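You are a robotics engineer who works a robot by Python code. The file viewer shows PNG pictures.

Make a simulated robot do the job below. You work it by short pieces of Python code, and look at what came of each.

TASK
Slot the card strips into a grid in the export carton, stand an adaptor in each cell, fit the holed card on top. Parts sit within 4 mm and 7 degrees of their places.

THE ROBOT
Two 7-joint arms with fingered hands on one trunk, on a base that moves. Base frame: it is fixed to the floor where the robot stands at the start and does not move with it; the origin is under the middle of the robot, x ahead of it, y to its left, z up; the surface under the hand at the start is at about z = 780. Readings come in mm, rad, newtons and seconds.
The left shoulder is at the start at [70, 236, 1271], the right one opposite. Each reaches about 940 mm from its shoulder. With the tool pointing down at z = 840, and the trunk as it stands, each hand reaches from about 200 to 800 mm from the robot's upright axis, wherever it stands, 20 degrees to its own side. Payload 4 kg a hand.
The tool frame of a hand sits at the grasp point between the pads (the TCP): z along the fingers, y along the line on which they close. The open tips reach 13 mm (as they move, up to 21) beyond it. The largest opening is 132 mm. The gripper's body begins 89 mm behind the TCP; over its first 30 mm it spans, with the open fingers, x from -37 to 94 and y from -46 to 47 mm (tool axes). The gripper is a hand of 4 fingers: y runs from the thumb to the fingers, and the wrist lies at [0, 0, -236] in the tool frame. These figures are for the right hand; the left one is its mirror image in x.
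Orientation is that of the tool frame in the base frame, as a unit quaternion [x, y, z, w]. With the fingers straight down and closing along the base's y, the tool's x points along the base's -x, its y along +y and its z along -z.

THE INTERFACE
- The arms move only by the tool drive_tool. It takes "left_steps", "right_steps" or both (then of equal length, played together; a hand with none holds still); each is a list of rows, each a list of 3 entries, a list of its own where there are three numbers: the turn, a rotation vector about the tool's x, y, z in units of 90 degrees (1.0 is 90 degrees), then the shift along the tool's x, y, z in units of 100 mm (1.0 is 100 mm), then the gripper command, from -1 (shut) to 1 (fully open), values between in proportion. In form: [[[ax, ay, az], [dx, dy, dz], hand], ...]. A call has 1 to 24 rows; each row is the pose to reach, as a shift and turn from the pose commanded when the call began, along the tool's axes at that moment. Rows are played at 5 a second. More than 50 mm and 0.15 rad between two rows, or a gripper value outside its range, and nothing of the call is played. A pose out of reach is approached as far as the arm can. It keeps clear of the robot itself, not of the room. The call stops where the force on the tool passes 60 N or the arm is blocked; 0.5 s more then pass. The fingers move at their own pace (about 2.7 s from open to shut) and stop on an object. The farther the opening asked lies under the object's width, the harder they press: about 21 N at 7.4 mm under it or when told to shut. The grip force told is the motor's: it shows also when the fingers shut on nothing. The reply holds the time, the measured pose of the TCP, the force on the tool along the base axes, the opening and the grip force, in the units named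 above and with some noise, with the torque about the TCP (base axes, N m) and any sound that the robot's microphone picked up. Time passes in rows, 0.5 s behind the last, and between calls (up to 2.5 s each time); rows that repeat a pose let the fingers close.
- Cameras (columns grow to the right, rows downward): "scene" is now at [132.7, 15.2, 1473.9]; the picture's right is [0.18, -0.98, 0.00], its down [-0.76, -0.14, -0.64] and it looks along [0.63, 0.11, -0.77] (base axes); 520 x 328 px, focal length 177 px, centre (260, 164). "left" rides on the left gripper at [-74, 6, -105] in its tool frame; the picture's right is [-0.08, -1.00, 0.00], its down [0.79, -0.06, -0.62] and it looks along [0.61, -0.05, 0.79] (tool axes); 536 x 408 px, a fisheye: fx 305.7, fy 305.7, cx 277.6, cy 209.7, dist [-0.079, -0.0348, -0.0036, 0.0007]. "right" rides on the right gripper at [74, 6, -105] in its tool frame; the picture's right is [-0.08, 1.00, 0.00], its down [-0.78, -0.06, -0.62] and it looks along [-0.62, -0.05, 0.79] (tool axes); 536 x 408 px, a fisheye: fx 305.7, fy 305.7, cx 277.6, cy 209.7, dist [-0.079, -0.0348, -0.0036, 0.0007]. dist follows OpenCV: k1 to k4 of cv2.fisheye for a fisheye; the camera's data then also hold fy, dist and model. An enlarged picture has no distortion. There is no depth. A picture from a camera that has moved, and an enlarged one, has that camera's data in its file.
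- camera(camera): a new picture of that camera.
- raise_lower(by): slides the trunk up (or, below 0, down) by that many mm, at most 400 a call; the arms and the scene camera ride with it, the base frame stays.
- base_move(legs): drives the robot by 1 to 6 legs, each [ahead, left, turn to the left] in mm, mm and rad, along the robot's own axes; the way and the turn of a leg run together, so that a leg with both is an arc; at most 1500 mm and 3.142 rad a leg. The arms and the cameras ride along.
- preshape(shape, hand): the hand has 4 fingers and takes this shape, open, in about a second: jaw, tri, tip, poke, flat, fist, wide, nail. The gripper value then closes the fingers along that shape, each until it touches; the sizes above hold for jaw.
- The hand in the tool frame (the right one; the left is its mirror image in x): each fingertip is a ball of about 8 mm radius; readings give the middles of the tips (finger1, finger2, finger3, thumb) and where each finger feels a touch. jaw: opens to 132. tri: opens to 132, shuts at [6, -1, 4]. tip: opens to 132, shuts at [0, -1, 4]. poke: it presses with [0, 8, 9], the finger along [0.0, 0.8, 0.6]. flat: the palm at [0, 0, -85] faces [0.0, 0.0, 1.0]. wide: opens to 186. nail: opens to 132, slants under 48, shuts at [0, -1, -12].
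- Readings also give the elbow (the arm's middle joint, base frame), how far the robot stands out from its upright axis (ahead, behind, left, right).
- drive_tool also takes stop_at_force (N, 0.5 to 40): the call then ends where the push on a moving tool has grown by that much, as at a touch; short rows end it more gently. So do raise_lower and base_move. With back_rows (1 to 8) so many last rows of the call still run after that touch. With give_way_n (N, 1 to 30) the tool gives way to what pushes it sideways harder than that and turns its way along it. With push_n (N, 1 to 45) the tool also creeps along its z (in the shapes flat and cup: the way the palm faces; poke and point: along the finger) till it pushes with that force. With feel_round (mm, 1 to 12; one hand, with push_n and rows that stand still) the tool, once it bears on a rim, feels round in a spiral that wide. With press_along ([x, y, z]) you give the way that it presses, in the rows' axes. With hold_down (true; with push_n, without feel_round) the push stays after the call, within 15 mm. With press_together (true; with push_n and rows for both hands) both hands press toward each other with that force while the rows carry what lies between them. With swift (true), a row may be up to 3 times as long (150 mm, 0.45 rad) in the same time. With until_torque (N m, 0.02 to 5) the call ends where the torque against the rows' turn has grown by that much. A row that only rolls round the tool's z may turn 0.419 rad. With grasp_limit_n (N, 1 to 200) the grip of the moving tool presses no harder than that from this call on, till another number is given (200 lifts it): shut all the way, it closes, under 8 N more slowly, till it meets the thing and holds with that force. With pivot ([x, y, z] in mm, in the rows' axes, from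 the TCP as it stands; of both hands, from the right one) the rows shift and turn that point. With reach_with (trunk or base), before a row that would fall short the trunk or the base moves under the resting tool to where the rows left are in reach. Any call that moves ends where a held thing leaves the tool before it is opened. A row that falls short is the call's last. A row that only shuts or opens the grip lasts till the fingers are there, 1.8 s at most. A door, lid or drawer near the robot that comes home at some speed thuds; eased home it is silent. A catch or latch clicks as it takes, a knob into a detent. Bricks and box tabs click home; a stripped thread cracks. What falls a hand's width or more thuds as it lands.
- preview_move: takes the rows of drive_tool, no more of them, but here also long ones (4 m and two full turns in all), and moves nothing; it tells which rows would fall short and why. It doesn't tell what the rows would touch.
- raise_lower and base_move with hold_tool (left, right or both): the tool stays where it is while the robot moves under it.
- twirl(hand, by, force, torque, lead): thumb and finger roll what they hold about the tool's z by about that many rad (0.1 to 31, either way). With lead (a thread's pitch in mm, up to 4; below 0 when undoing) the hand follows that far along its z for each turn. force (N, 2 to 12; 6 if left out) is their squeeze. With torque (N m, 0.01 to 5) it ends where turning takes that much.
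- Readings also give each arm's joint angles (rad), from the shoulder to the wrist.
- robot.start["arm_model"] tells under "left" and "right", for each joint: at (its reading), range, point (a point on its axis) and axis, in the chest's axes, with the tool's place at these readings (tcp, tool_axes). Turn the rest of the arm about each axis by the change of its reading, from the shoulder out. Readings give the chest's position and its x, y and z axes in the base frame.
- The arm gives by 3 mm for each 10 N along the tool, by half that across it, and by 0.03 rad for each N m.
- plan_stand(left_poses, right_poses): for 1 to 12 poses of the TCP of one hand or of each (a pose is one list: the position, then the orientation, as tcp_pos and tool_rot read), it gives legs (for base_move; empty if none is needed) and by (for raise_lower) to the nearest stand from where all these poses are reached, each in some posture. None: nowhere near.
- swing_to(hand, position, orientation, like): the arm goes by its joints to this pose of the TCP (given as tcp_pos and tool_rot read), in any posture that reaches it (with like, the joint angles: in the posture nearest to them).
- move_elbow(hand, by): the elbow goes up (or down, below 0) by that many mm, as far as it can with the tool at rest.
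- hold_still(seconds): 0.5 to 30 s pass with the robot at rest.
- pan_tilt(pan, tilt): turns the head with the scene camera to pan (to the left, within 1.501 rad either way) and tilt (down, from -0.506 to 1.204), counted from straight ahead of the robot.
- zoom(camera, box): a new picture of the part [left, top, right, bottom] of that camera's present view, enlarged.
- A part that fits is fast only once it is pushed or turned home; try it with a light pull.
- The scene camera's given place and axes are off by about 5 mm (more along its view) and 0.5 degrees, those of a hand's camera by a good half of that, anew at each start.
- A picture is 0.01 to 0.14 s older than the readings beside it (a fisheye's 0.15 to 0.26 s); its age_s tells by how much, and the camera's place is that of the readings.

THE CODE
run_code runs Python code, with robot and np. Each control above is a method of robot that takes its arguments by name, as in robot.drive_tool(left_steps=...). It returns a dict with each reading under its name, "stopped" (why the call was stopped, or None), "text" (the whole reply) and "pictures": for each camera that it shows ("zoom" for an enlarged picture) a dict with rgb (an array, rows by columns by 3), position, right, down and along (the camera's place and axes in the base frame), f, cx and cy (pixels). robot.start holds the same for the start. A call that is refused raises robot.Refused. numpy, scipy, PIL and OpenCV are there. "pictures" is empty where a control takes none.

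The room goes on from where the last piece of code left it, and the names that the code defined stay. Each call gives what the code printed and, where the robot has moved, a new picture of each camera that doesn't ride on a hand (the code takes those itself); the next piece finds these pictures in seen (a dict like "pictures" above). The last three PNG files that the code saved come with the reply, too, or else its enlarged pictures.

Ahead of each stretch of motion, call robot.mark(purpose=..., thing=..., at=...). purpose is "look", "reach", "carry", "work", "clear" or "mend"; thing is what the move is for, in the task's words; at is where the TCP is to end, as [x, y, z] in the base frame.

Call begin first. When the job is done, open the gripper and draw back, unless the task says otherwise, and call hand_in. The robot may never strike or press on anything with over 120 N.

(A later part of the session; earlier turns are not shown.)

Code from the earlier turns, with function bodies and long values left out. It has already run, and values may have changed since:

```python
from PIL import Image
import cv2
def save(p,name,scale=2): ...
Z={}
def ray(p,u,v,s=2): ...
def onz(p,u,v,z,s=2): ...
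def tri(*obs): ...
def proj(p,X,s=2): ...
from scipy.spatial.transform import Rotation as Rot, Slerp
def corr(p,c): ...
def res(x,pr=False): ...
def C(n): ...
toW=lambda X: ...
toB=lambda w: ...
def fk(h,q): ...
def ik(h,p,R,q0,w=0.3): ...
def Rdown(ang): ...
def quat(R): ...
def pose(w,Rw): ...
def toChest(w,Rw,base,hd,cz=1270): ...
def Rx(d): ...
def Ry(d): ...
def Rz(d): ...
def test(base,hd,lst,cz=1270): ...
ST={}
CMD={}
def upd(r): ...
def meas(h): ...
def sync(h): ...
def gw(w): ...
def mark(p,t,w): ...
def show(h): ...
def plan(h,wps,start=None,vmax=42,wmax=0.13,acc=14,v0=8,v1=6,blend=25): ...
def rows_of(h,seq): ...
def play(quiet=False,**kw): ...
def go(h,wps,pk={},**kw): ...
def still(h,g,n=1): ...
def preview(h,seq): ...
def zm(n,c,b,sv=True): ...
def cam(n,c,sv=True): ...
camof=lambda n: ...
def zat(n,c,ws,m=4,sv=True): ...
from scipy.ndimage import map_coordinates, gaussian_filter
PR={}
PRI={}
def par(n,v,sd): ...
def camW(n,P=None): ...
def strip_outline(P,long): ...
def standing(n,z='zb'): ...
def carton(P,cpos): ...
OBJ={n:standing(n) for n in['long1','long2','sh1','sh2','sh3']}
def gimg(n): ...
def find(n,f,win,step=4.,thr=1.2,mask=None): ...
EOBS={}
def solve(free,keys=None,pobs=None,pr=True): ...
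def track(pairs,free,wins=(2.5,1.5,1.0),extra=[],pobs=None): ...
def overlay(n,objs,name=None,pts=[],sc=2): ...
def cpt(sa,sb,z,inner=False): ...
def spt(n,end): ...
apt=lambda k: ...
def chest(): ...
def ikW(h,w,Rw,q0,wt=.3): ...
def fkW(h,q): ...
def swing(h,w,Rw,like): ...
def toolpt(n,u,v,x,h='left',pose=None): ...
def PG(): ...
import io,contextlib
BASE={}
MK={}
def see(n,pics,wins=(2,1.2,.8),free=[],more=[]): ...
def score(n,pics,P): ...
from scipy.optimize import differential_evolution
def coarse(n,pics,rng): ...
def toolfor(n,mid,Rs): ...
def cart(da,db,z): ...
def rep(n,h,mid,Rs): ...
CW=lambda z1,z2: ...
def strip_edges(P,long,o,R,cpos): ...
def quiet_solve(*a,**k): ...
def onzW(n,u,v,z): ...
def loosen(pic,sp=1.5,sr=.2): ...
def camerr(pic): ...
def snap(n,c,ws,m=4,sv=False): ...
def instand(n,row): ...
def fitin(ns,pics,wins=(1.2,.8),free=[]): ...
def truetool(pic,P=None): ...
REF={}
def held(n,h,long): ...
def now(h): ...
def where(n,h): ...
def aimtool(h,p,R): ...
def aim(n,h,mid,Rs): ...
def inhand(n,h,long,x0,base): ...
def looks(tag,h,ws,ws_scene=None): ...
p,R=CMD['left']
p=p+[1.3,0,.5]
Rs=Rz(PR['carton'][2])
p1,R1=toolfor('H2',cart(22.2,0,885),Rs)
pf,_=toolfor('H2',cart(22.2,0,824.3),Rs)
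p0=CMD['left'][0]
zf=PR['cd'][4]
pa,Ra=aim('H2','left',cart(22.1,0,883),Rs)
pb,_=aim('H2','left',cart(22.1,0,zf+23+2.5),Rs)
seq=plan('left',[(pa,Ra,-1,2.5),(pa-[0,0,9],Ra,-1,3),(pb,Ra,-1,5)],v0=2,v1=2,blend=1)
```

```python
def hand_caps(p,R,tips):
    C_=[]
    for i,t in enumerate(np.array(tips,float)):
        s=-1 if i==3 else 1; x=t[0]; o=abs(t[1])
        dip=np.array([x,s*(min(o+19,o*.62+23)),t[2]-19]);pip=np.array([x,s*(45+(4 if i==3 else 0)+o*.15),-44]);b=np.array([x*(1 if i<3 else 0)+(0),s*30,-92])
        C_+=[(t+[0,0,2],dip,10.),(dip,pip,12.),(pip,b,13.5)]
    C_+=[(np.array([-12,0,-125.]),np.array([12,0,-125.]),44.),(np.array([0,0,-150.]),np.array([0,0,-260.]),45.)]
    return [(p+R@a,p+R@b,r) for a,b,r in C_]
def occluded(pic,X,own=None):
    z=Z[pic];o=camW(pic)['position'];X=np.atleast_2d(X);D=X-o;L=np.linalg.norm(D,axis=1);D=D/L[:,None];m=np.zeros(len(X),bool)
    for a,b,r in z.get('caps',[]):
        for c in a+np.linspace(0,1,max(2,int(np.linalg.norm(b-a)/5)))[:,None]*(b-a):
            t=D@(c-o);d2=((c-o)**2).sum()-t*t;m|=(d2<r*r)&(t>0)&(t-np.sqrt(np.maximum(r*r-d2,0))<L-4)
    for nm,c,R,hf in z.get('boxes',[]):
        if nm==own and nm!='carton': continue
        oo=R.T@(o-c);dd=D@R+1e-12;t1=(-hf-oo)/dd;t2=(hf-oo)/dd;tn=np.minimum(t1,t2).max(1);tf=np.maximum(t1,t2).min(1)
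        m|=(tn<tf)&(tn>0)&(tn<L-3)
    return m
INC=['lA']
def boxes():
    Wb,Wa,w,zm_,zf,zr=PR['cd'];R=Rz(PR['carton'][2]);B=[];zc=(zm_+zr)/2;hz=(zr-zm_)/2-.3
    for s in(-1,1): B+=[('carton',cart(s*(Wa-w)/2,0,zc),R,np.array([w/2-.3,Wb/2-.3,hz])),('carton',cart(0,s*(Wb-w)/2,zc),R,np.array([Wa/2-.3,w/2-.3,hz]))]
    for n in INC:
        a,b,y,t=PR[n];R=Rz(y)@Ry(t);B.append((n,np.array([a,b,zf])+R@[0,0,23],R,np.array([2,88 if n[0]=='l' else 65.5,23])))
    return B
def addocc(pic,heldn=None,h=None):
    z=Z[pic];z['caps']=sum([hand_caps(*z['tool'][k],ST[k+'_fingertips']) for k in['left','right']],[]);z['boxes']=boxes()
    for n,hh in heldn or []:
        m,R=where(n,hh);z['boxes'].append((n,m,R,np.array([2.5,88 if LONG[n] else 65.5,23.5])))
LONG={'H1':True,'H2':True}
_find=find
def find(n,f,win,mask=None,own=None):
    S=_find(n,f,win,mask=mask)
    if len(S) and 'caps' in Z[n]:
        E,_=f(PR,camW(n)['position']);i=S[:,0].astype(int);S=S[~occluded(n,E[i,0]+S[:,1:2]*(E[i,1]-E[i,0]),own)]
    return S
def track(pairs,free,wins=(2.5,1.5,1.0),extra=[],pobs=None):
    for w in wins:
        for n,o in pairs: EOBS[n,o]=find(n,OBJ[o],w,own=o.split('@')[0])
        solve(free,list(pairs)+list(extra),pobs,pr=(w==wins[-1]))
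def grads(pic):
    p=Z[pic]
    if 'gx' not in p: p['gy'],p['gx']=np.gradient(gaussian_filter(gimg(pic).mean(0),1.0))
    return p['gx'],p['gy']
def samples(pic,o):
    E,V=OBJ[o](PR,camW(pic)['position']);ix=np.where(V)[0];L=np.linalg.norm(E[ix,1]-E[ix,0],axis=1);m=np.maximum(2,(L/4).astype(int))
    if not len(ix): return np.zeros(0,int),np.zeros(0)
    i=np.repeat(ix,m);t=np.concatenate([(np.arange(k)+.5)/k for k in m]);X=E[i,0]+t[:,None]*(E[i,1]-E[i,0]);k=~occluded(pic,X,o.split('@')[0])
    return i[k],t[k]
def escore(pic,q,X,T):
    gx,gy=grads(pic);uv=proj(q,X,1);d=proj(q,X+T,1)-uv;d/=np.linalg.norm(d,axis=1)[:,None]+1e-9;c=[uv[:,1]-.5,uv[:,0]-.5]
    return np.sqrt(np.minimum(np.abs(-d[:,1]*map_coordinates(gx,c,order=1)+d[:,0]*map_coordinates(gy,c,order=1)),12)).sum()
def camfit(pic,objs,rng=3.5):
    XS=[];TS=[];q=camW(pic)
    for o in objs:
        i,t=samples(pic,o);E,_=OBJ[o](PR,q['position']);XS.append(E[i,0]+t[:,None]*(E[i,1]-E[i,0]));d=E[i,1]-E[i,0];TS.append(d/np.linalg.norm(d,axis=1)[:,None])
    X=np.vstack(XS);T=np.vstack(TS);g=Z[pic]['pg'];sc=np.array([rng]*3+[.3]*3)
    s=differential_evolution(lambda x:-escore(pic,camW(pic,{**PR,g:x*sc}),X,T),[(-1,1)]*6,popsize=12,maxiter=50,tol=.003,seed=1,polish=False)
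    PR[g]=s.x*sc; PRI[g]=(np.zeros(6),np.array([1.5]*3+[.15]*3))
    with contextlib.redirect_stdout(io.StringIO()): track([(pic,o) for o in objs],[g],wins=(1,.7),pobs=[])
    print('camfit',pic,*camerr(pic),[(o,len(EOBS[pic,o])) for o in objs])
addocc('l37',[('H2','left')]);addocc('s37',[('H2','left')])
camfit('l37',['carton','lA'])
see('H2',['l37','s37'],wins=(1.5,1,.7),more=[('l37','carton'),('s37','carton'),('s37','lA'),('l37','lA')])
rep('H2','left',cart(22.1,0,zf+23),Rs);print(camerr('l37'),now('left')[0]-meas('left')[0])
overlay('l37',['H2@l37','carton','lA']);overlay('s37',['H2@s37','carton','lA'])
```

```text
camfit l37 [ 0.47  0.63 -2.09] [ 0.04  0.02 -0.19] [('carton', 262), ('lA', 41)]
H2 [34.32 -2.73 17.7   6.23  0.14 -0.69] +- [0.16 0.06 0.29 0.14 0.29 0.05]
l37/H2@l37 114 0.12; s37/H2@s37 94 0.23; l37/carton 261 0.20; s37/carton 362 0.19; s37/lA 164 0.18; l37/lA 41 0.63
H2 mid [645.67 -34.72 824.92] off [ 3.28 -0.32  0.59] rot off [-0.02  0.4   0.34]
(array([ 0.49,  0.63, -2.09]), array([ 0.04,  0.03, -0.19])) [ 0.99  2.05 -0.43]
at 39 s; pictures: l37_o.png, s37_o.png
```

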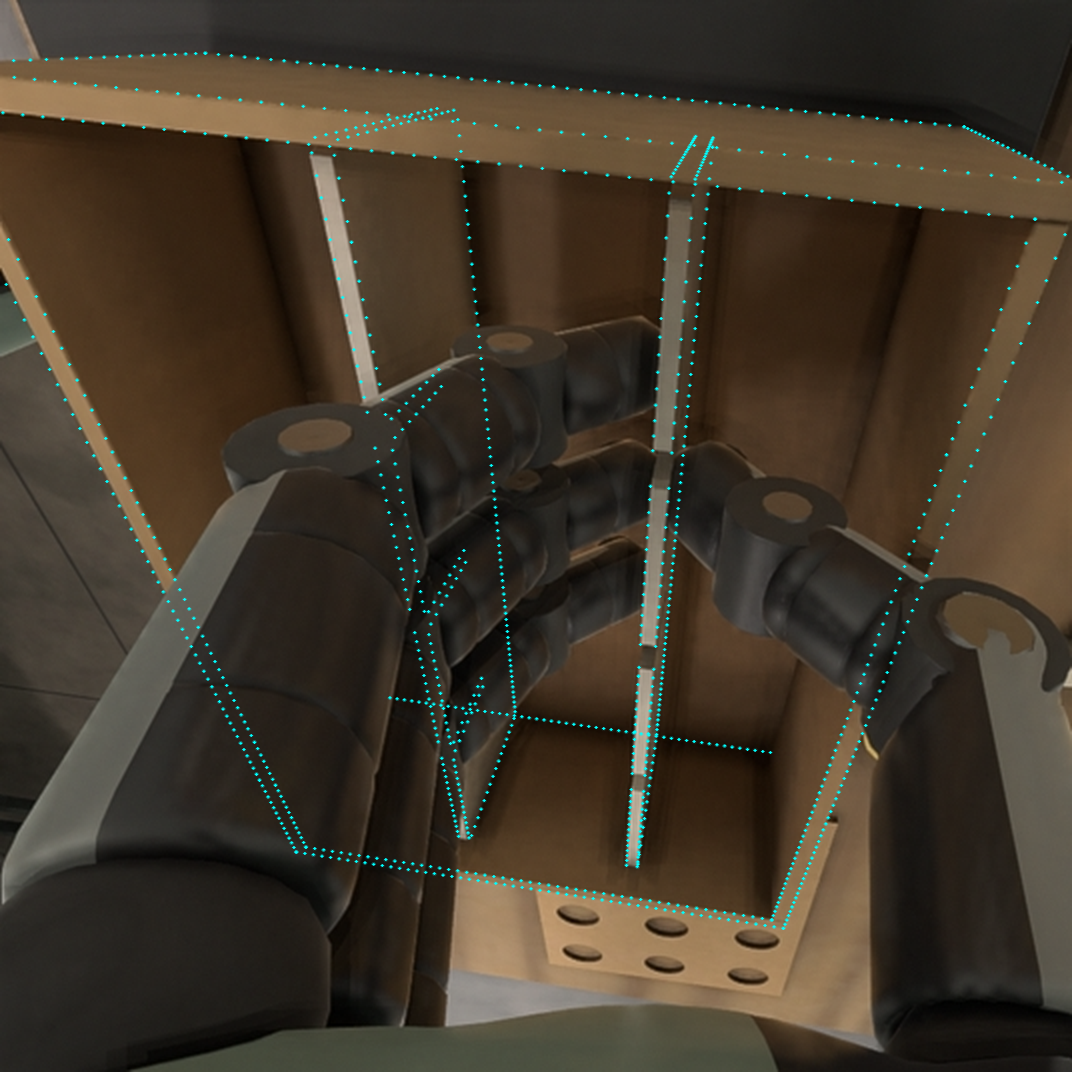

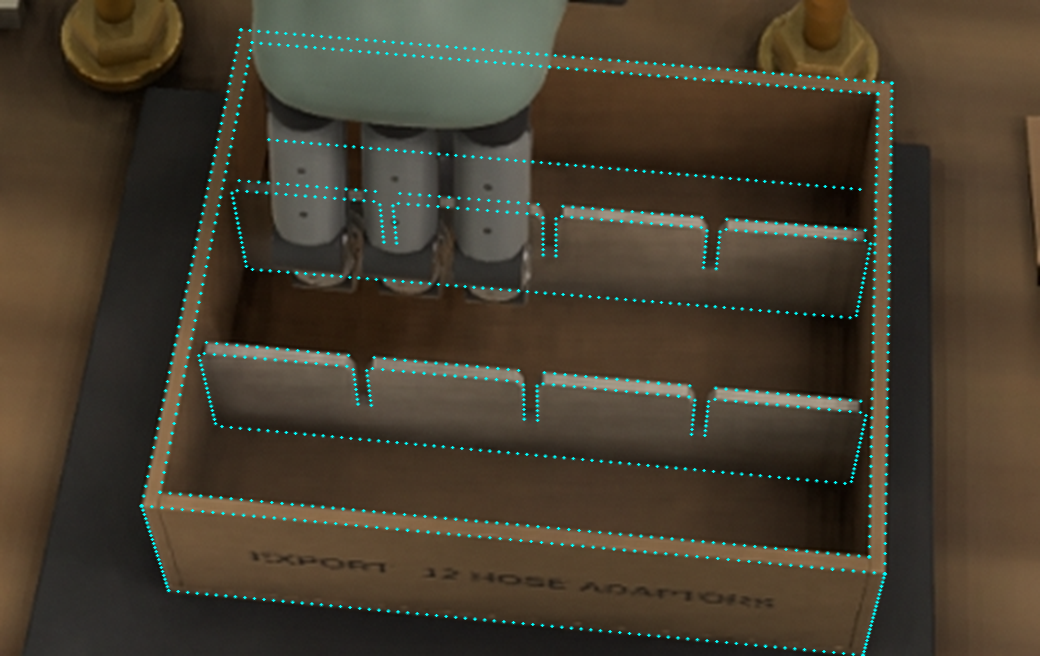

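```python
pa,Ra=aim('H2','left',cart(22.1,0,zf+23+1.6),Rs@Ry(.2))
p0=CMD['left'][0].copy()
seq=[(p0+(pa-p0)*np.array([t,t,1]),Ra,-1) for t in(.2,.6,1,1,1,1)]
play(left=seq)
def look_in(tag,h,n,tgt,Rs,ws=None,statics=None,crs=None):
    looks(tag,h,ws or CW(845,855)); hp,sp=h[0]+tag,'s'+tag
    statics=statics or ['carton']+INC
    addocc(hp,[(n,h)] if n else None);addocc(sp,[(n,h)] if n else None)
    camfit(hp,statics)
    if n:
        if crs: coarse(n,[hp,sp],crs)
        addocc(hp,[(n,h)]);addocc(sp,[(n,h)])
        see(n,[hp,sp],wins=(1.5,1,.7),more=[(p,o) for p in(hp,sp) for o in statics]); rep(n,h,tgt,Rs)
    print('true-read',now(h)[0]-meas(h)[0],'true-cmd',now(h)[0]-CMD[h][0])
look_in('38','left','H2',cart(22.1,0,zf+23),Rs)
```

```text
left W[641.32   1.14 843.8 ] err[ 0.11  3.3  -0.52] rot[-0.02  0.2   0.34] F[ 0.02  0.1  -0.5 ] open 0.5 gf 14.9 q[ 1.64  0.42 -2.04  1.79 -1.14  0.08 -0.14] stop=None t=40.4
  | left_touch: [[-22.6, 1.0, 3.7], [0.0, 1.6, 4.6], [22.3, 0.6, 3.7], [0.6, -1.2, 3.6]]
camfit l38 [ 1.23  0.12 -0.75] [ 0.03  0.04 -0.16] [('carton', 260), ('lA', 46)]
H2 [34.43 -2.84 17.83  6.59  0.22 -0.3 ] +- [0.15 0.07 0.36 0.14 0.38 0.05]
l38/H2@l38 116 0.12; s38/H2@s38 92 0.26; l38/carton 261 0.18; l38/lA 47 0.75; s38/carton 364 0.19; s38/lA 164 0.20
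H2 mid [642.62 -33.71 826.08] off [0.23 0.68 1.75] rot off [-0.13  0.01 -0.01]
true-read [ 0.85 -0.44  0.36] true-cmd [ 0.96  2.86 -0.16]
at 40 s; pictures: scene, 135_zoom.png, 137_zoom.png
```

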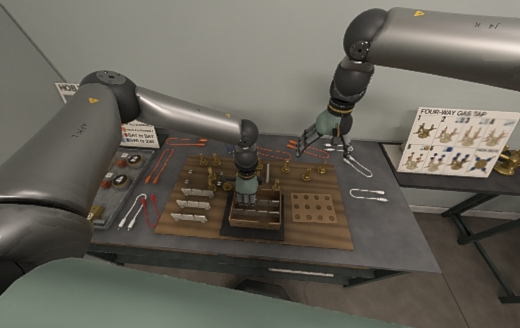

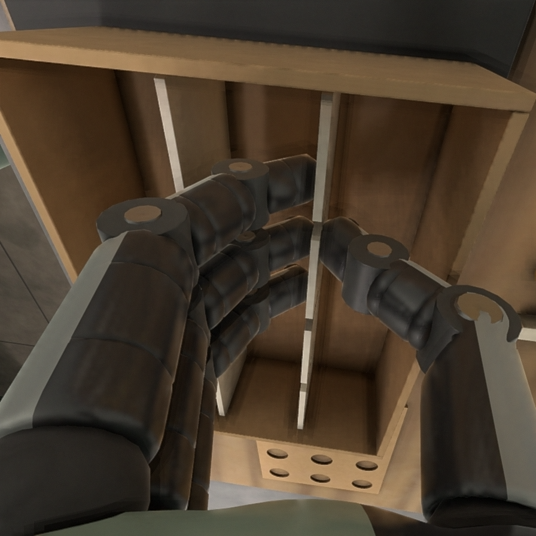

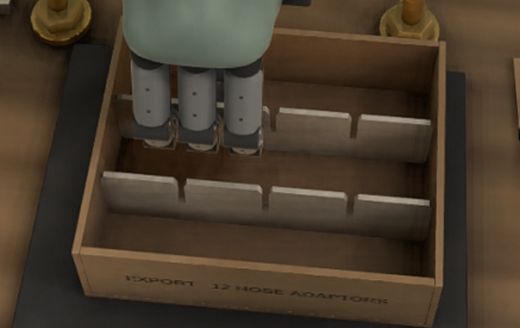

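```python
p0,R=CMD['left']; pb=p0+[-.1,-.6,-3.0]
seq=[(np.r_[pb[:2],z],R,-1) for z in np.linspace(p0[2],pb[2],6)[1:]]
r=play(left=seq+[seq[-1]]*2,stop_at_force=3.5); print(r.get('left_mean force'))
def noimg(): Image.new('RGB',(8,8)).save('none.png')
look_in('39','left','H2',cart(22.1,0,zf+23),Rs); noimg()
```

```text
STOPPED stopped in row 5 (left hand): the force on the tool changed by as much as was asked; the commanded pose now lies on the row's line, as far along as the tool got
left W[642.18  -1.64 843.3 ] err[0. 0. 0.] rot[0. 0. 0.] F[0.89 0.71 0.6 ] open 0.5 gf 15.5 q[ 1.63  0.41 -2.04  1.78 -1.14  0.08 -0.14] stop=stopped in row 5 (left hand): the force on the tool changed by as much as was asked; the commanded pose now lies on the row's line, as far along as the tool got t=42.0
  | left_touch: [[-23.0, 1.4, 4.4], [0.1, 0.8, 4.3], [22.2, 1.6, 4.3], [-0.5, -2.1, 3.6]]
None
camfit l39 [ 0.68  2.07 -0.01] [-0.05 -0.02 -0.24] [('carton', 268), ('lA', 46)]
H2 [34.24 -2.54 18.12  6.12  0.16 -0.25] +- [0.16 0.07 0.3  0.14 0.3  0.06]
l39/H2@l39 116 0.12; s39/H2@s39 87 0.17; l39/carton 269 0.21; l39/lA 47 0.72; s39/carton 363 0.19; s39/lA 164 0.23
H2 mid [642.84 -35.16 824.48] off [ 0.44 -0.77  0.15] rot off [-0.15  0.48 -0.14]
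true-read [ 0.57  0.72 -0.54] true-cmd [ 0.57  0.72 -0.54]
at 42 s; pictures: scene, none.png
```

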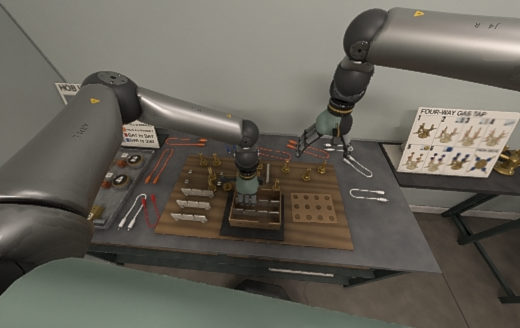

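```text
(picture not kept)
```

```python
mark('clear','long card strip',CMD['left'][0]+[0,0,50])
p,R=CMD['left'];p=p-[0,0,.4]
r=play(left=[(p,R,gw(w)) for w in(3.5,7,11.5,11.5)]); print(ST['left_fingertips'])
instand('lB',22.4)
looks('40','left',CW(845,855));addocc('l40');addocc('s40');camfit('l40',['carton','lA'])
fitin(['lA','lB'],['l40','s40'],wins=(1.5,1,.7))
overlay('l40',['lA','lB','carton'])
```

```text
left W[641.36  -1.64 841.8 ] err[-0.82 -0.   -1.1 ] rot[-0.03 -0.   -0.57] F[-0.78  0.19 -0.2 ] open 11.2 gf 0.1 q[ 1.63  0.41 -2.04  1.78 -1.14  0.08 -0.15] stop=None t=43.7
[[-23.2, 14.3, 5.5], [0.2, 13.6, 5.2], [23.0, 13.6, 5.6], [-0.5, -15.8, 3.0]]
camfit l40 [-0.47  0.87 -0.12] [0.05 0.06 0.07] [('carton', 276), ('lA', 51)]
lA [597.1  -34.18  -0.3    0.09] +- [0.1  0.13 0.06 0.15]
lB [641.63 -34.71  -0.88   0.38] +- [0.1  0.15 0.06 0.15]
l40/lA 51 0.51; l40/lB 124 0.15; l40/carton 275 0.23; s40/lA 163 0.23; s40/lB 92 0.30; s40/carton 362 0.22
lA in carton [-23.19   0.05] yaw -0.1 tilt 0.09
lB in carton [21.34 -0.32] yaw -0.68 tilt 0.38
at 44 s; pictures: scene, l40_o.png
```

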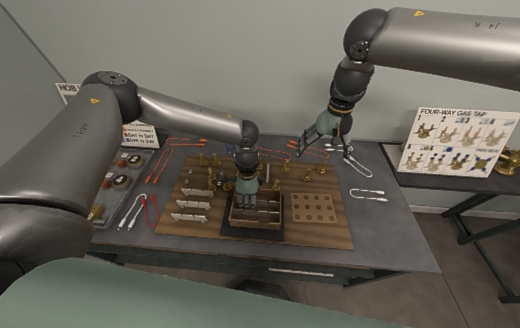

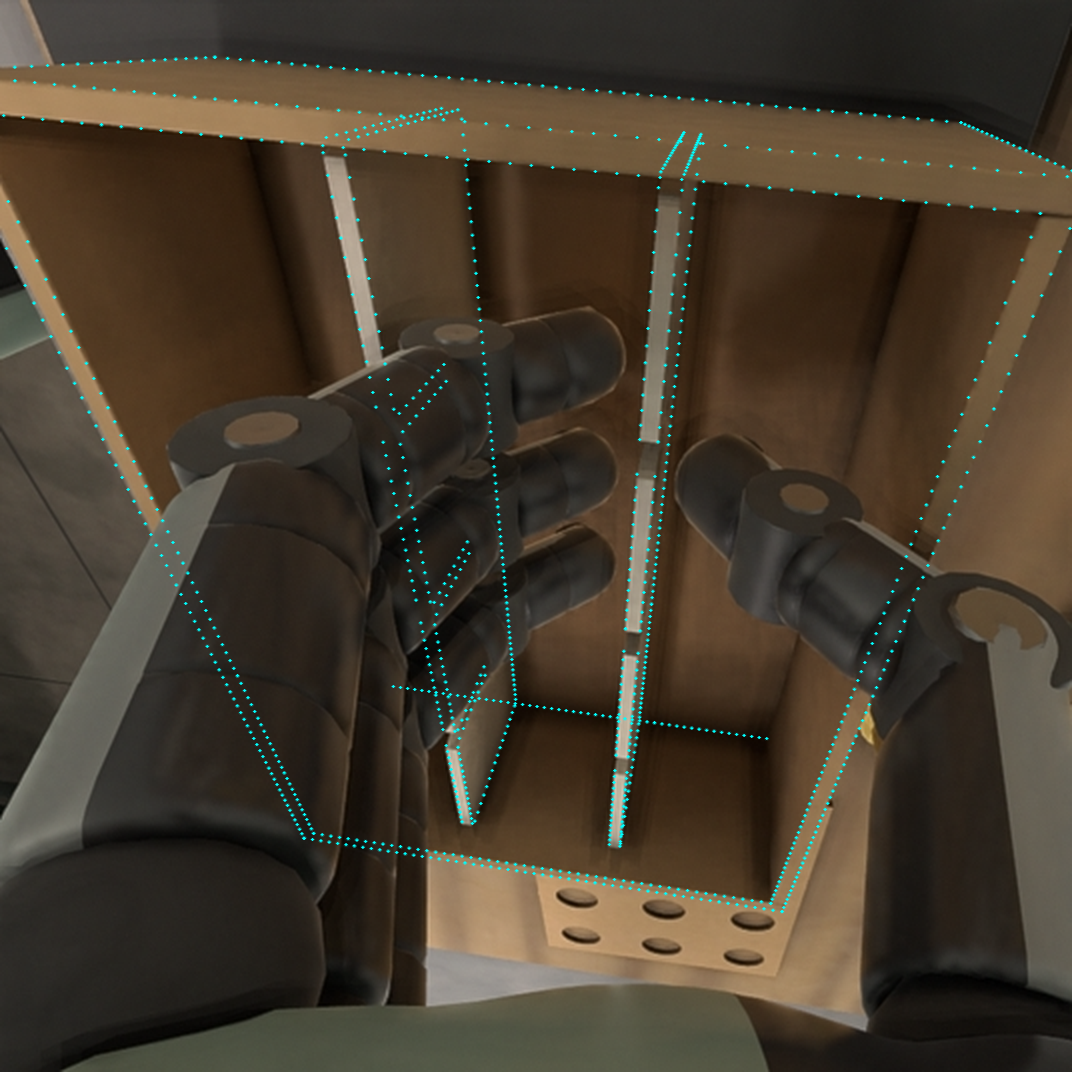

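```python
INC=['lA','lB']
def reach_short(n,hn,via):
    a,b,y,_=PR[n]; LONG[hn]=False
    inhand(hn,'left',False,[10.5,-2.5,18,6.5,0,-.3],Rdown(180).T)
    pt,Rt=toolfor(hn,[a,b,PR['zb'][0]+22.9],Rz(y))
    seq=plan('left',via+[(pt+[0,0,52],Rt,gw(16),42),(pt+[0,0,14],Rt,gw(16),14),(pt,Rt,gw(16),6)],blend=22,v1=3)
    return seq,pt,Rt
def check_short(tag,n,pt):
    a,b,y,_=PR[n]; looks(tag,'left',[[a,b+66,835],[a,b-66,789],[a-30,b,850],[a+50,b+60,835]])
    hp='l'+tag; addocc(hp); camfit(hp,[k for k in RACK]+['carton'],rng=4)
    p,R=now('left');print('true-target',p-pt,ST['left_fingertips']); overlay(hp,RACK); return p-pt
RACK=['sh1','sh2','sh3']
CMD['left']=(CMD['left'][0]+[0,.8,0],CMD['left'][1])   # steady offset of reading to command seen above
p0=CMD['left'][0]
seq,pt,Rt=reach_short('sh1','H3',[(p0+[0,0,18],None,gw(11.5),7),(p0+[0,0,46],None,gw(16),20)])
mark('reach','short card strip',pt)
play(left=seq+[seq[-1]]*2)
d=check_short('41','sh1',pt)
```

```text
left W[563.48 229.48 829.1 ] err[ 0.84 -0.04 -0.8 ] rot[-0.35  0.07 -0.36] F[ 0.   -0.41  0.7 ] open 16.0 gf 0.0 q[ 1.68  1.12 -2.18  2.12 -1.16 -0.12 -0.55] stop=None t=48.1
camfit l41 [-0.74  1.   -1.06] [0.09 0.03 0.  ] [('sh1', 81), ('sh2', 66), ('sh3', 4), ('carton', 0)]
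true-target [ 0.34  0.12 -0.94] [[-22.8, 15.5, 4.6], [0.6, 16.4, 4.8], [23.2, 15.5, 4.6], [1.1, -17.2, 2.7]]
at 48 s; pictures: scene, l41_o.png
```

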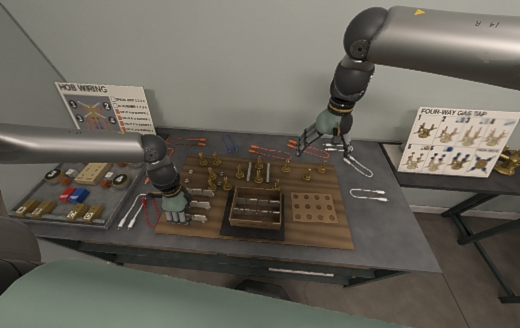

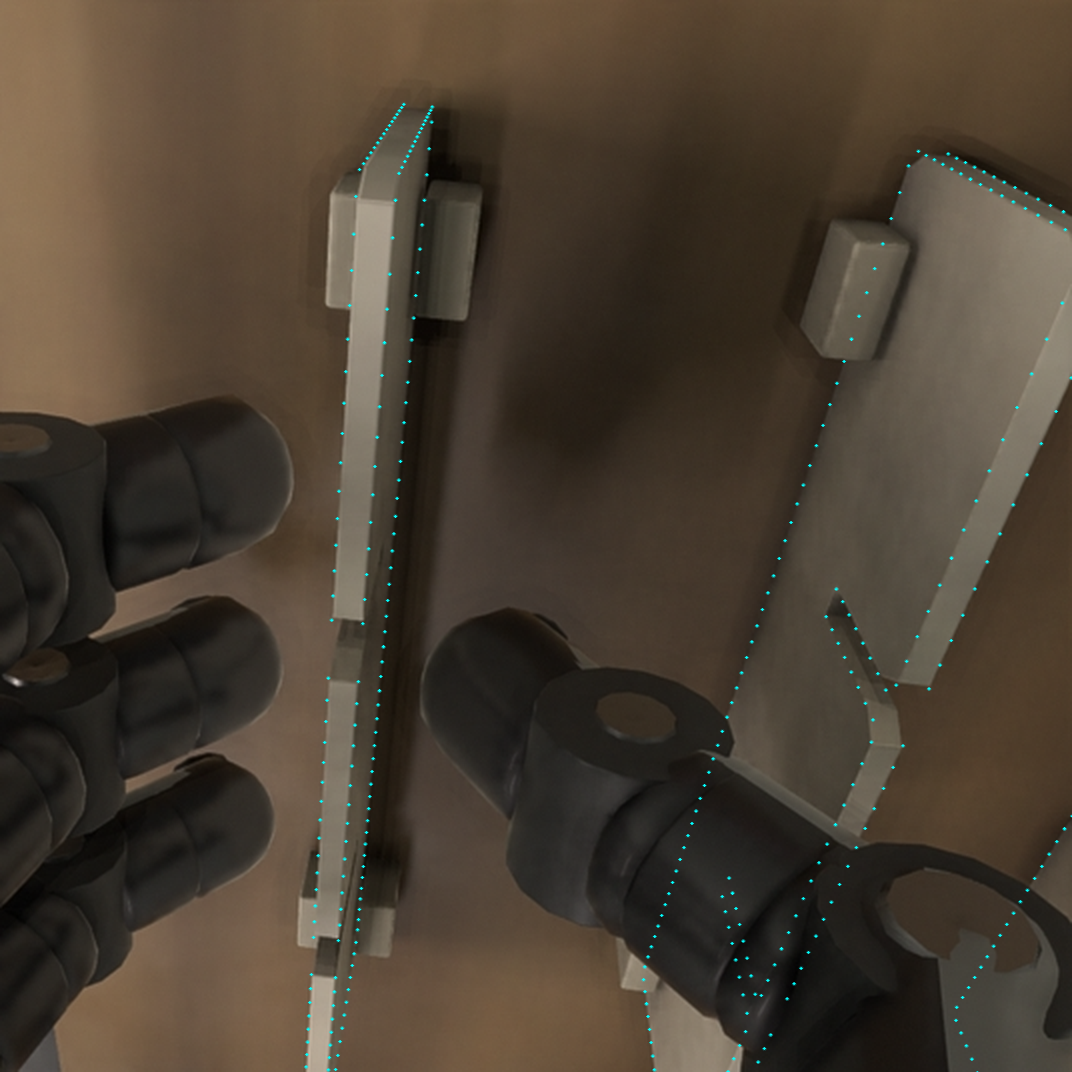

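```python
p,R=CMD['left']
r=play(left=[(p+[-.3,0,.5],R,-1)]*3,grasp_limit_n=15); print(ST['left_fingertips'])
HO=np.array([620,50,985.]); RH=np.c_[[0,0,-1.],[-1,0,0],[0,1,0]]
BR=np.c_[[0,-1.,0],[1,0,0],[0,0,1]]
def plan_ho(hn,gn):
    LONG[gn]=False; inhand(gn,'right',False,[11.3,-2.6,18.5,6.5,0,0],BR)
    pl,Rl=toolfor(hn,HO,RH); pr_,Rr_=toolfor(gn,HO,RH); p0,R0=CMD['left']
    sl=plan('left',[(p0+[0,0,20],None,-1,9),(p0+[0,0,62],None,-1,22),(pl,Rl,-1,40)],blend=30,v1=5,wmax=.135)
    return sl,pl,Rl,pr_,Rr_
sl,pl,Rl,pr_,Rr_=plan_ho('H3','G3')
sr=plan('right',[(pr_+[0,-90,10],Rr_,gw(20),30),(pr_+[0,-30,0],None,gw(20),14)],blend=25,v1=4,wmax=.11)
print(len(sl),len(sr)); preview('left',sl); preview('right',sr+[(pr_,Rr_,gw(20))])
lo=min(min((p+R@(PR['H3'][:3]+[s*65,0,23]))[2] for s in(-1,1)) for p,R,g in sl[8:]);print('lowest strip corner in turn',lo)
print([ (round(p[1]),round(min((p+R@(PR['H3'][:3]+[s*65,0,23]))[2] for s in(-1,1)))) for p,R,g in sl])
print(ikW('left',pl,Rl,ST['left_joint angles']),ikW('right',pr_,Rr_,ST['right_joint angles']))
```

```text
left W[563.62 229.65 828.9 ] err[ 1.29  0.13 -1.5 ] rot[-0.35  0.07 -0.36] F[-0.49  0.94  0.8 ] open 0.0 gf 15.5 q[ 1.68  1.12 -2.18  2.12 -1.16 -0.12 -0.55] stop=None t=49.7
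  | left_touch: [[-22.6, -0.1, 4.3], [-0.5, 0.0, 5.7], [23.2, -0.2, 3.9], [0.5, -2.0, 3.5]]
[[-22.4, 6.4, 5.2], [0.0, 5.8, 5.1], [23.5, 7.5, 5.3], [0.6, -9.0, 2.9]]
23 27
every row is in reach
left fingertips at the last pose, as now bent (base frame): [[553.0, 200.0, 991.0], [576.0, 206.0, 991.0], [598.0, 212.0, 992.0], [576.0, 206.0, 976.0]]
every row is in reach
right fingertips at the last pose, as now bent (base frame): [[583.0, 171.0, 1061.0], [605.0, 176.0, 1061.0], [628.0, 181.0, 1061.0], [602.0, 191.0, 912.0]]
lowest strip corner in turn 865.0845570376326
[(230, 798), (230, 806), (230, 818), (229, 838), (227, 851), (219, 854), (209, 857), (200, 861), (190, 865), (181, 870), (171, 877), (162, 884), (152, 892), (143, 900), (133, 910), (124, 920), (114, 930), (105, 941), (95, 953), (86, 965), (77, 976), (71, 984), (68, 987)]
(array([ 0.8 ,  1.28, -1.62,  1.81,  0.31,  1.05,  1.01]), np.float64(0.0019361071176980328)) (array([ 0.77,  0.57, -1.37,  1.67, -0.16,  0.61,  0.81]), np.float64(0.0007322711015227871))
at 50 s; pictures: scene
```

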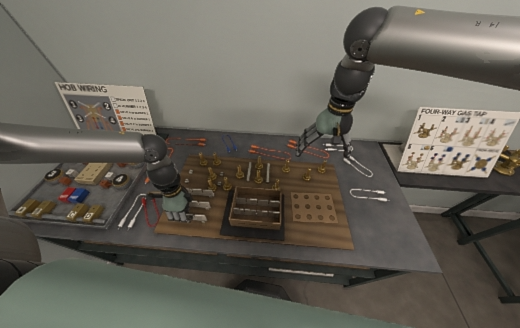

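```python
def plan_ho(hn,gn,up=66):
    LONG[gn]=False; inhand(gn,'right',False,[11.3,-2.6,18.5,6.5,0,0],BR)
    pl,Rl=toolfor(hn,HO,RH); pr_,Rr_=toolfor(gn,HO,RH); p0,R0=CMD['left']
    sl=plan('left',[(p0+[0,0,18],None,-1,10),(p0+[0,0,up],None,-1,26),(pl,Rl,-1,42)],blend=30,v1=5,wmax=.146)
    return sl,pl,Rl,pr_,Rr_
sl,pl,Rl,pr_,Rr_=plan_ho('H3','G3')
sr=plan('right',[(pr_+[0,-80,6],Rr_,gw(20),42),(pr_+[0,-30,0],None,gw(20),16)],blend=25,v1=4,wmax=.135)
print(len(sl),len(sr))
mark('carry','short card strip',pl)
play(left=sl+[sl[-1]]*(24-len(sl)),right=sr); print(ST['right_fingertips'])
def holook(tag):
    ws=[HO+[s*68,t*25,0] for s in(-1,1) for t in(-1,1)]
    looks(tag,'left',ws+[HO+[0,-60,25],HO+[0,-60,-25]],ws+[HO+[0,-90,0],HO+[0,80,0]]); snap('r'+tag,'right',ws+[HO+[0,-40,25],HO+[0,-40,-25]]); REF['right']='r'+tag
    for c in 'lrs': addocc(c+tag)
holook('42')
PRI[Z['r42']['pg']]=(np.zeros(6),np.array([2,2,2,.2,.2,.2]))
coarse('H3',['l42','s42'],[2,2,2,3,1.5,1]); see('H3',['l42','s42'],wins=(1,.7)); rep('H3','left',HO,RH)
OBJ['H3@r42']=MK['H3']('r42')
overlay('l42',['H3@l42']);overlay('r42',['H3@r42'],pts=[now('right')[0]+now('right')[1]@t for t in np.array(ST['right_fingertips'])]);overlay('s42',['H3@s42'],pts=[now('right')[0]+now('right')[1]@t for t in np.array(ST['right_fingertips'])])
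```

```text
20 18
left W[608.06  67.82 983.5 ] err[-1.43 -0.35 -1.89] rot[-0.24 -0.06 -0.51] F[-0.12  0.34  0.2 ] open 0.0 gf 14.9 q[ 0.68  1.28 -1.47  1.82  0.22  1.06  0.96] stop=None t=55.4
right W[631.51  -1.1  985.2 ] err[ 0.21 -2.42 -0.29] rot[-0.14 -0.1  -0.2 ] F[-0.05  0.63  0.  ] open 21.3 gf 0.0 q[ 0.9   0.66 -1.57  1.71  0.04  0.65  0.92] stop=None t=55.4
  | left_touch: [[-23.0, 0.2, 5.5], [-0.3, -0.7, 5.0], [23.2, 0.1, 4.0], [-1.0, -2.6, 4.1]]
[[22.8, 17.8, 4.6], [-0.4, 18.1, 5.5], [-22.3, 18.3, 4.7], [0.1, -19.6, 2.6]]
coarse [10.   -2.62 16.96  7.    0.67  0.7 ] 1735
H3 [ 9.66 -3.18 17.95  7.65  0.57  1.49] +- [1.03 0.09 0.9  0.12 0.18 0.06]
l42/H3@l42 84 0.41; s42/H3@s42 103 0.43
H3 mid [618.51  52.22 983.76] off [-1.49  2.22 -1.24] rot off [ 0.9  -1.84  0.17]
at 55 s; pictures: scene, l42_o.png, r42_o.png, s42_o.png
```

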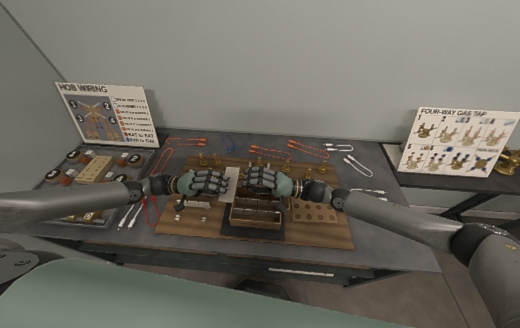

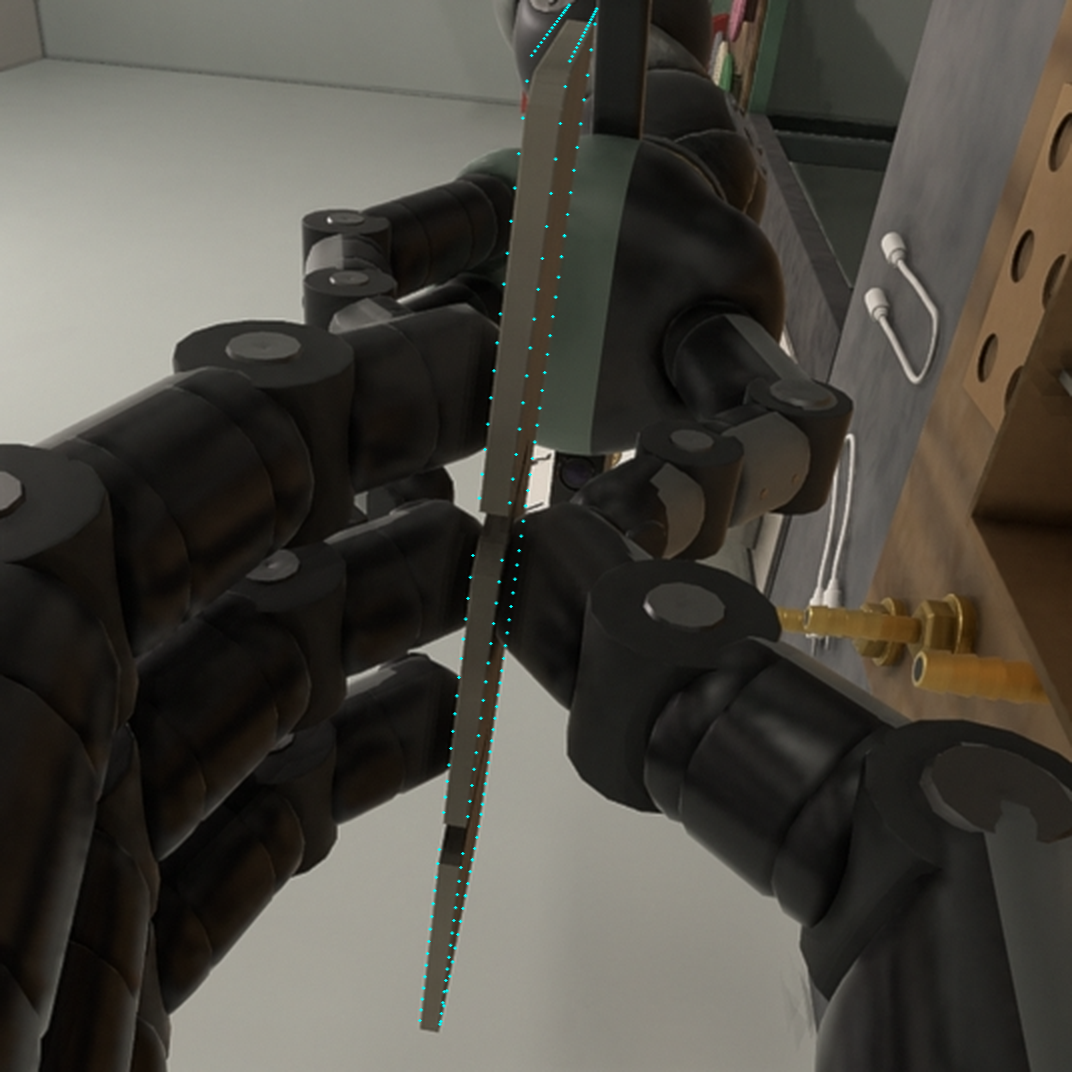

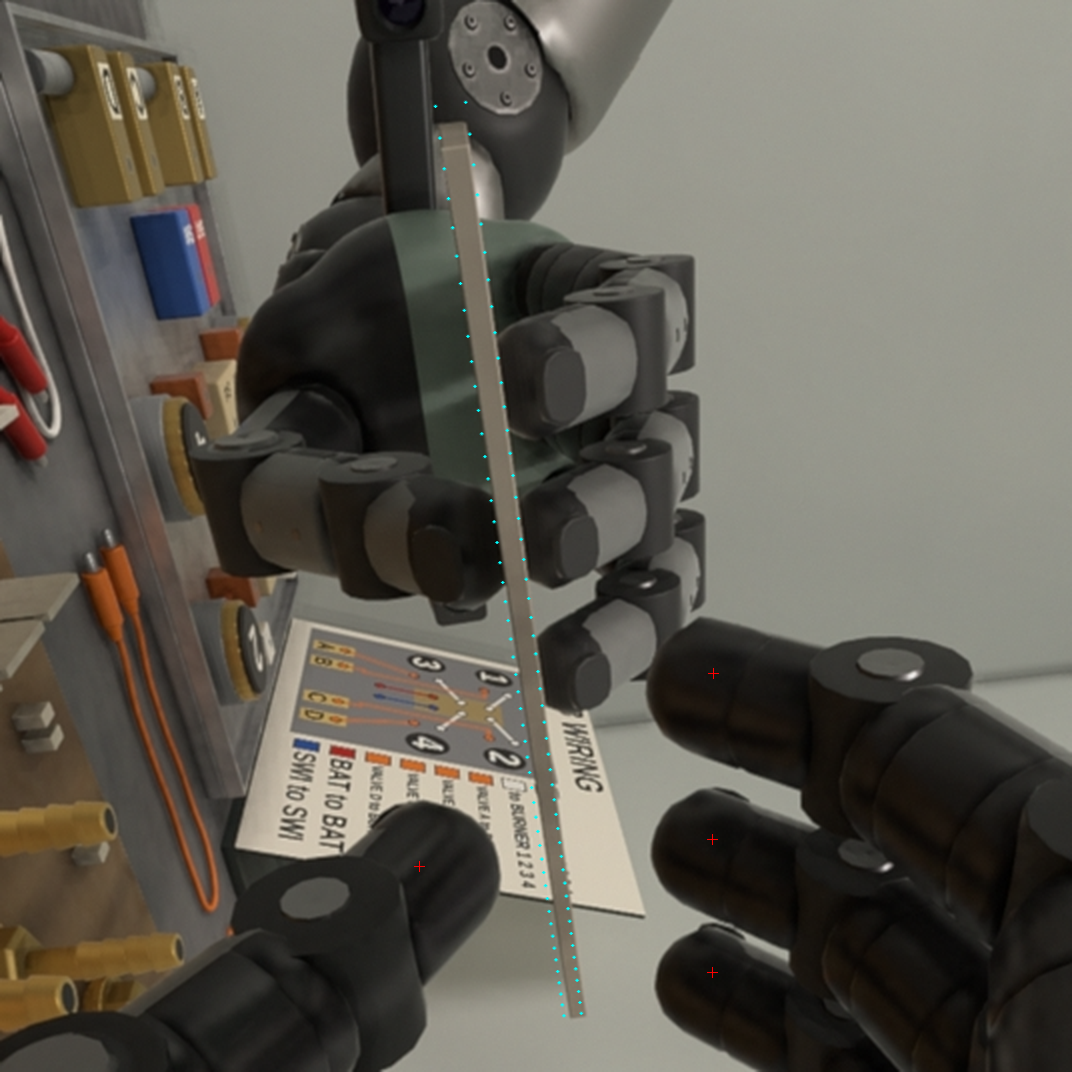

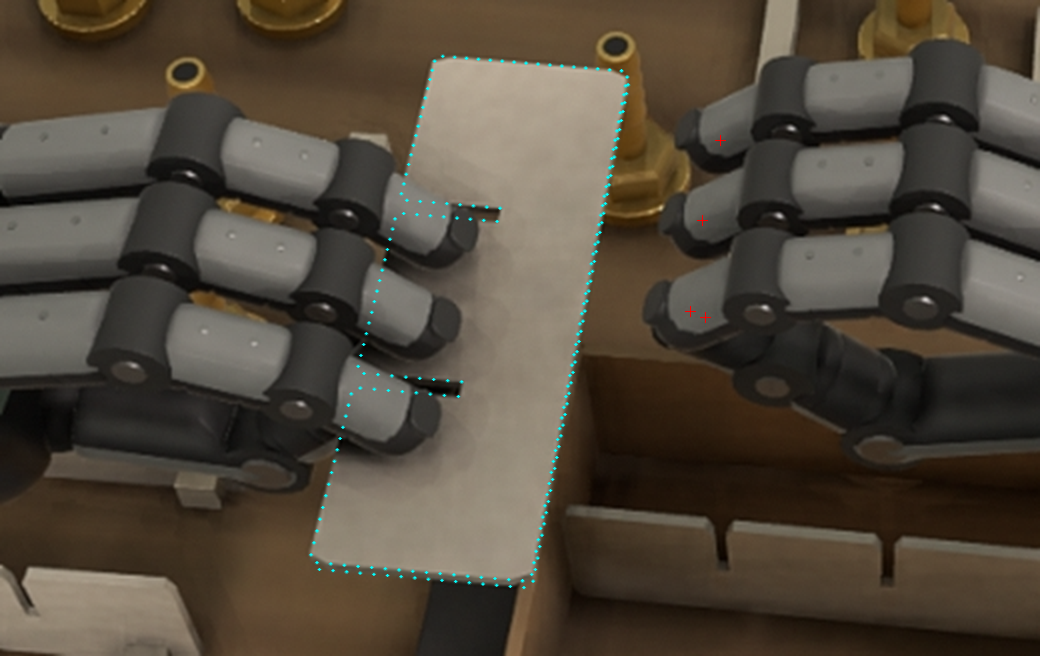

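```python
def hpt(n,ref,y,z):
    def f(P):
        p,R=truetool(ref,P);x=P[n];Rs=R@Rot.from_rotvec(np.radians(x[3:])).as_matrix()@BASE[n]
        return p+R@x[:3]+Rs@[0,y,z*P['sd'][0]/2]
    return f
e=65.3-1.6
po=[('r42',hpt('H3','l42',e,-1),455,148),('r42',hpt('H3','l42',-e,-1),577,1016),('l42',hpt('H3','l42',25.9,1),496,513),('l42',hpt('H3','l42',-19.1,1),455,825),('l42',hpt('H3','l42',-e,1),430,1028)]
gl,gr_,gs=[Z[c+'42']['pg'] for c in 'lrs']; PRI[gl]=(np.zeros(6),np.array([2,2,2,.2,.2,.2]))
solve(['H3',gl,gr_,gs],[('s42','H3@s42')],po)
track([(c+'42','H3@'+c+'42') for c in 'lrs'],['H3',gl,gr_,gs],wins=(1.8,1.2,.7),pobs=po)
rep('H3','left',HO,RH);print(camerr('l42'),camerr('r42'));print(now('left')[0]-meas('left')[0],now('right')[0]-meas('right')[0])
p,R=meas('right');print('given right cam in tool',R.T@(toW(Z['r42']['position'])-p))
overlay('r42',['H3@r42'],pts=[now('right')[0]+now('right')[1]@t for t in np.array(ST['right_fingertips'])]);overlay('s42',['H3@s42'],pts=[now(h)[0]+now(h)[1]@t for h in['left','right'] for t in np.array(ST[h+'_fingertips'])])
```

```text
H3 [10.74 -4.03 17.28  9.47  0.53  1.67] +- [0.53 0.4  0.58 0.97 0.22 0.18]
s42/H3@s42 103 0.46
H3 [10.9  -3.13 17.63  7.6   0.53  1.51] +- [0.53 0.06 0.57 0.11 0.22 0.05]
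l42/H3@l42 85 0.30; r42/H3@r42 62 0.27; s42/H3@s42 103 0.39
H3 mid [619.11  52.69 983.58] off [-0.89  2.69 -1.42] rot off [ 0.92 -1.99  0.16]
(array([-0.76,  0.71,  0.63]), array([ 0.07, -0.15,  0.04])) (array([-3.01, -2.84, -0.61]), array([-0.01,  0.15,  0.02]))
[0.29 2.84 1.04] [-3.74 -1.59 -0.62]
given right cam in tool [  73.62    6.08 -103.96]
at 55 s; pictures: r42_o.png, s42_o.png
```

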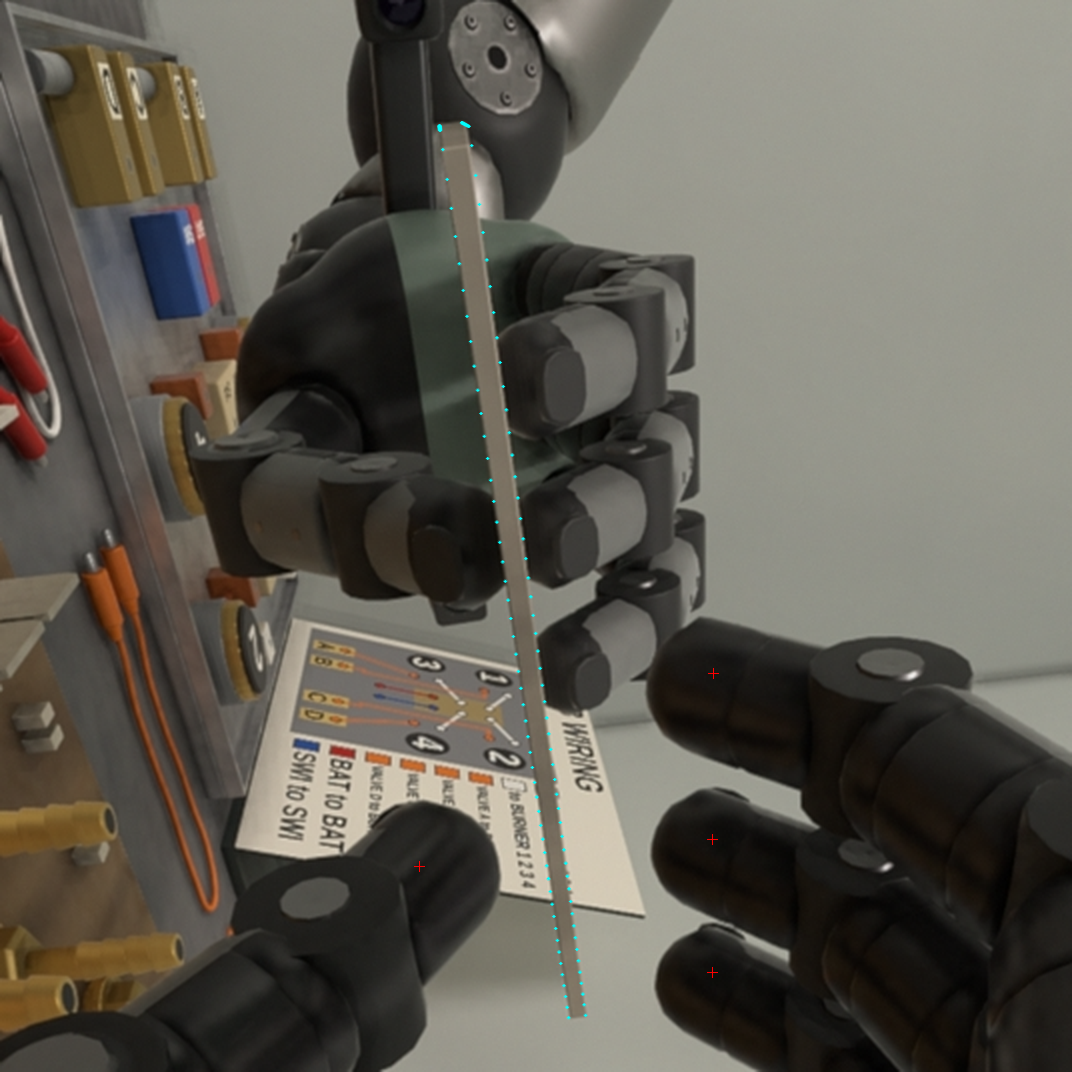

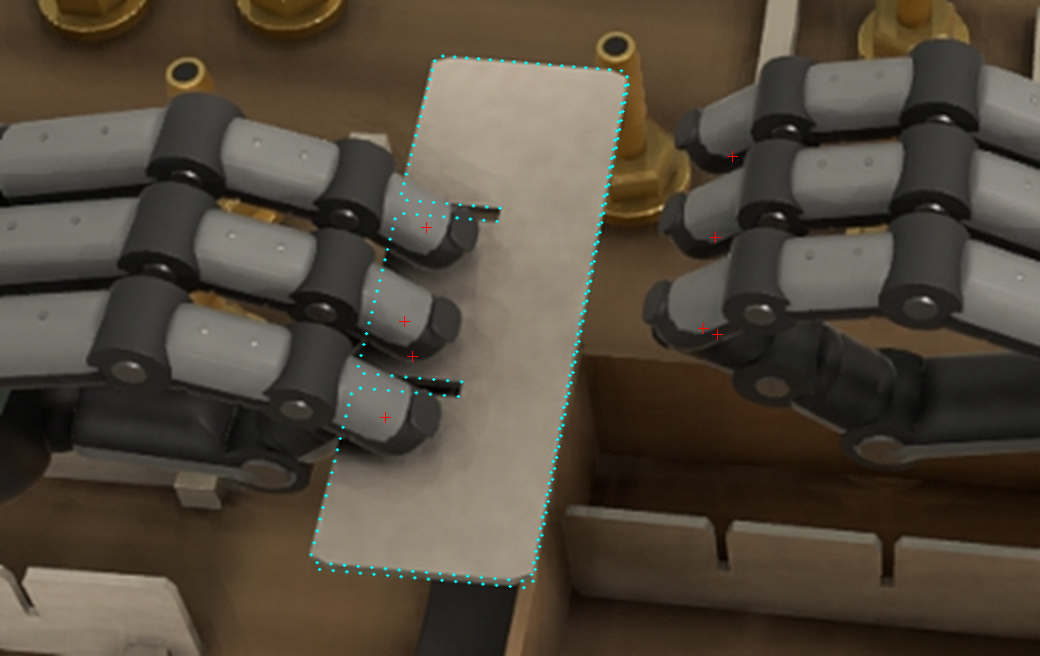

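```python
def crop(n,c,r=40,k=5):
    im=Image.fromarray(Z[n]['rgb']); return np.array(im.transform((2*r*k,2*r*k),Image.EXTENT,(c[0]/2-r/2,c[1]/2-r/2,c[0]/2+r/2,c[1]/2+r/2),Image.BICUBIC))
Lp=[(176,270),(126,367),(900,407),(906,512)];Rp=[(905,290),(939,382),(240,414),(238,506)]
rows=[]
for n,ps in[('left',Lp),('right',Rp)]:
    t=[]
    for c in ps:
        a=np.clip(crop(n,c,40,3).astype(float)*1.8,0,255).astype(np.uint8).copy();cv2.drawMarker(a,(120,120),(255,0,0),cv2.MARKER_CROSS,14,1);t.append(a)
    rows.append(np.hstack(t))
Image.fromarray(np.vstack(rows)).save('discs.png')
```

```text
at 55 s; pictures: discs.png
```

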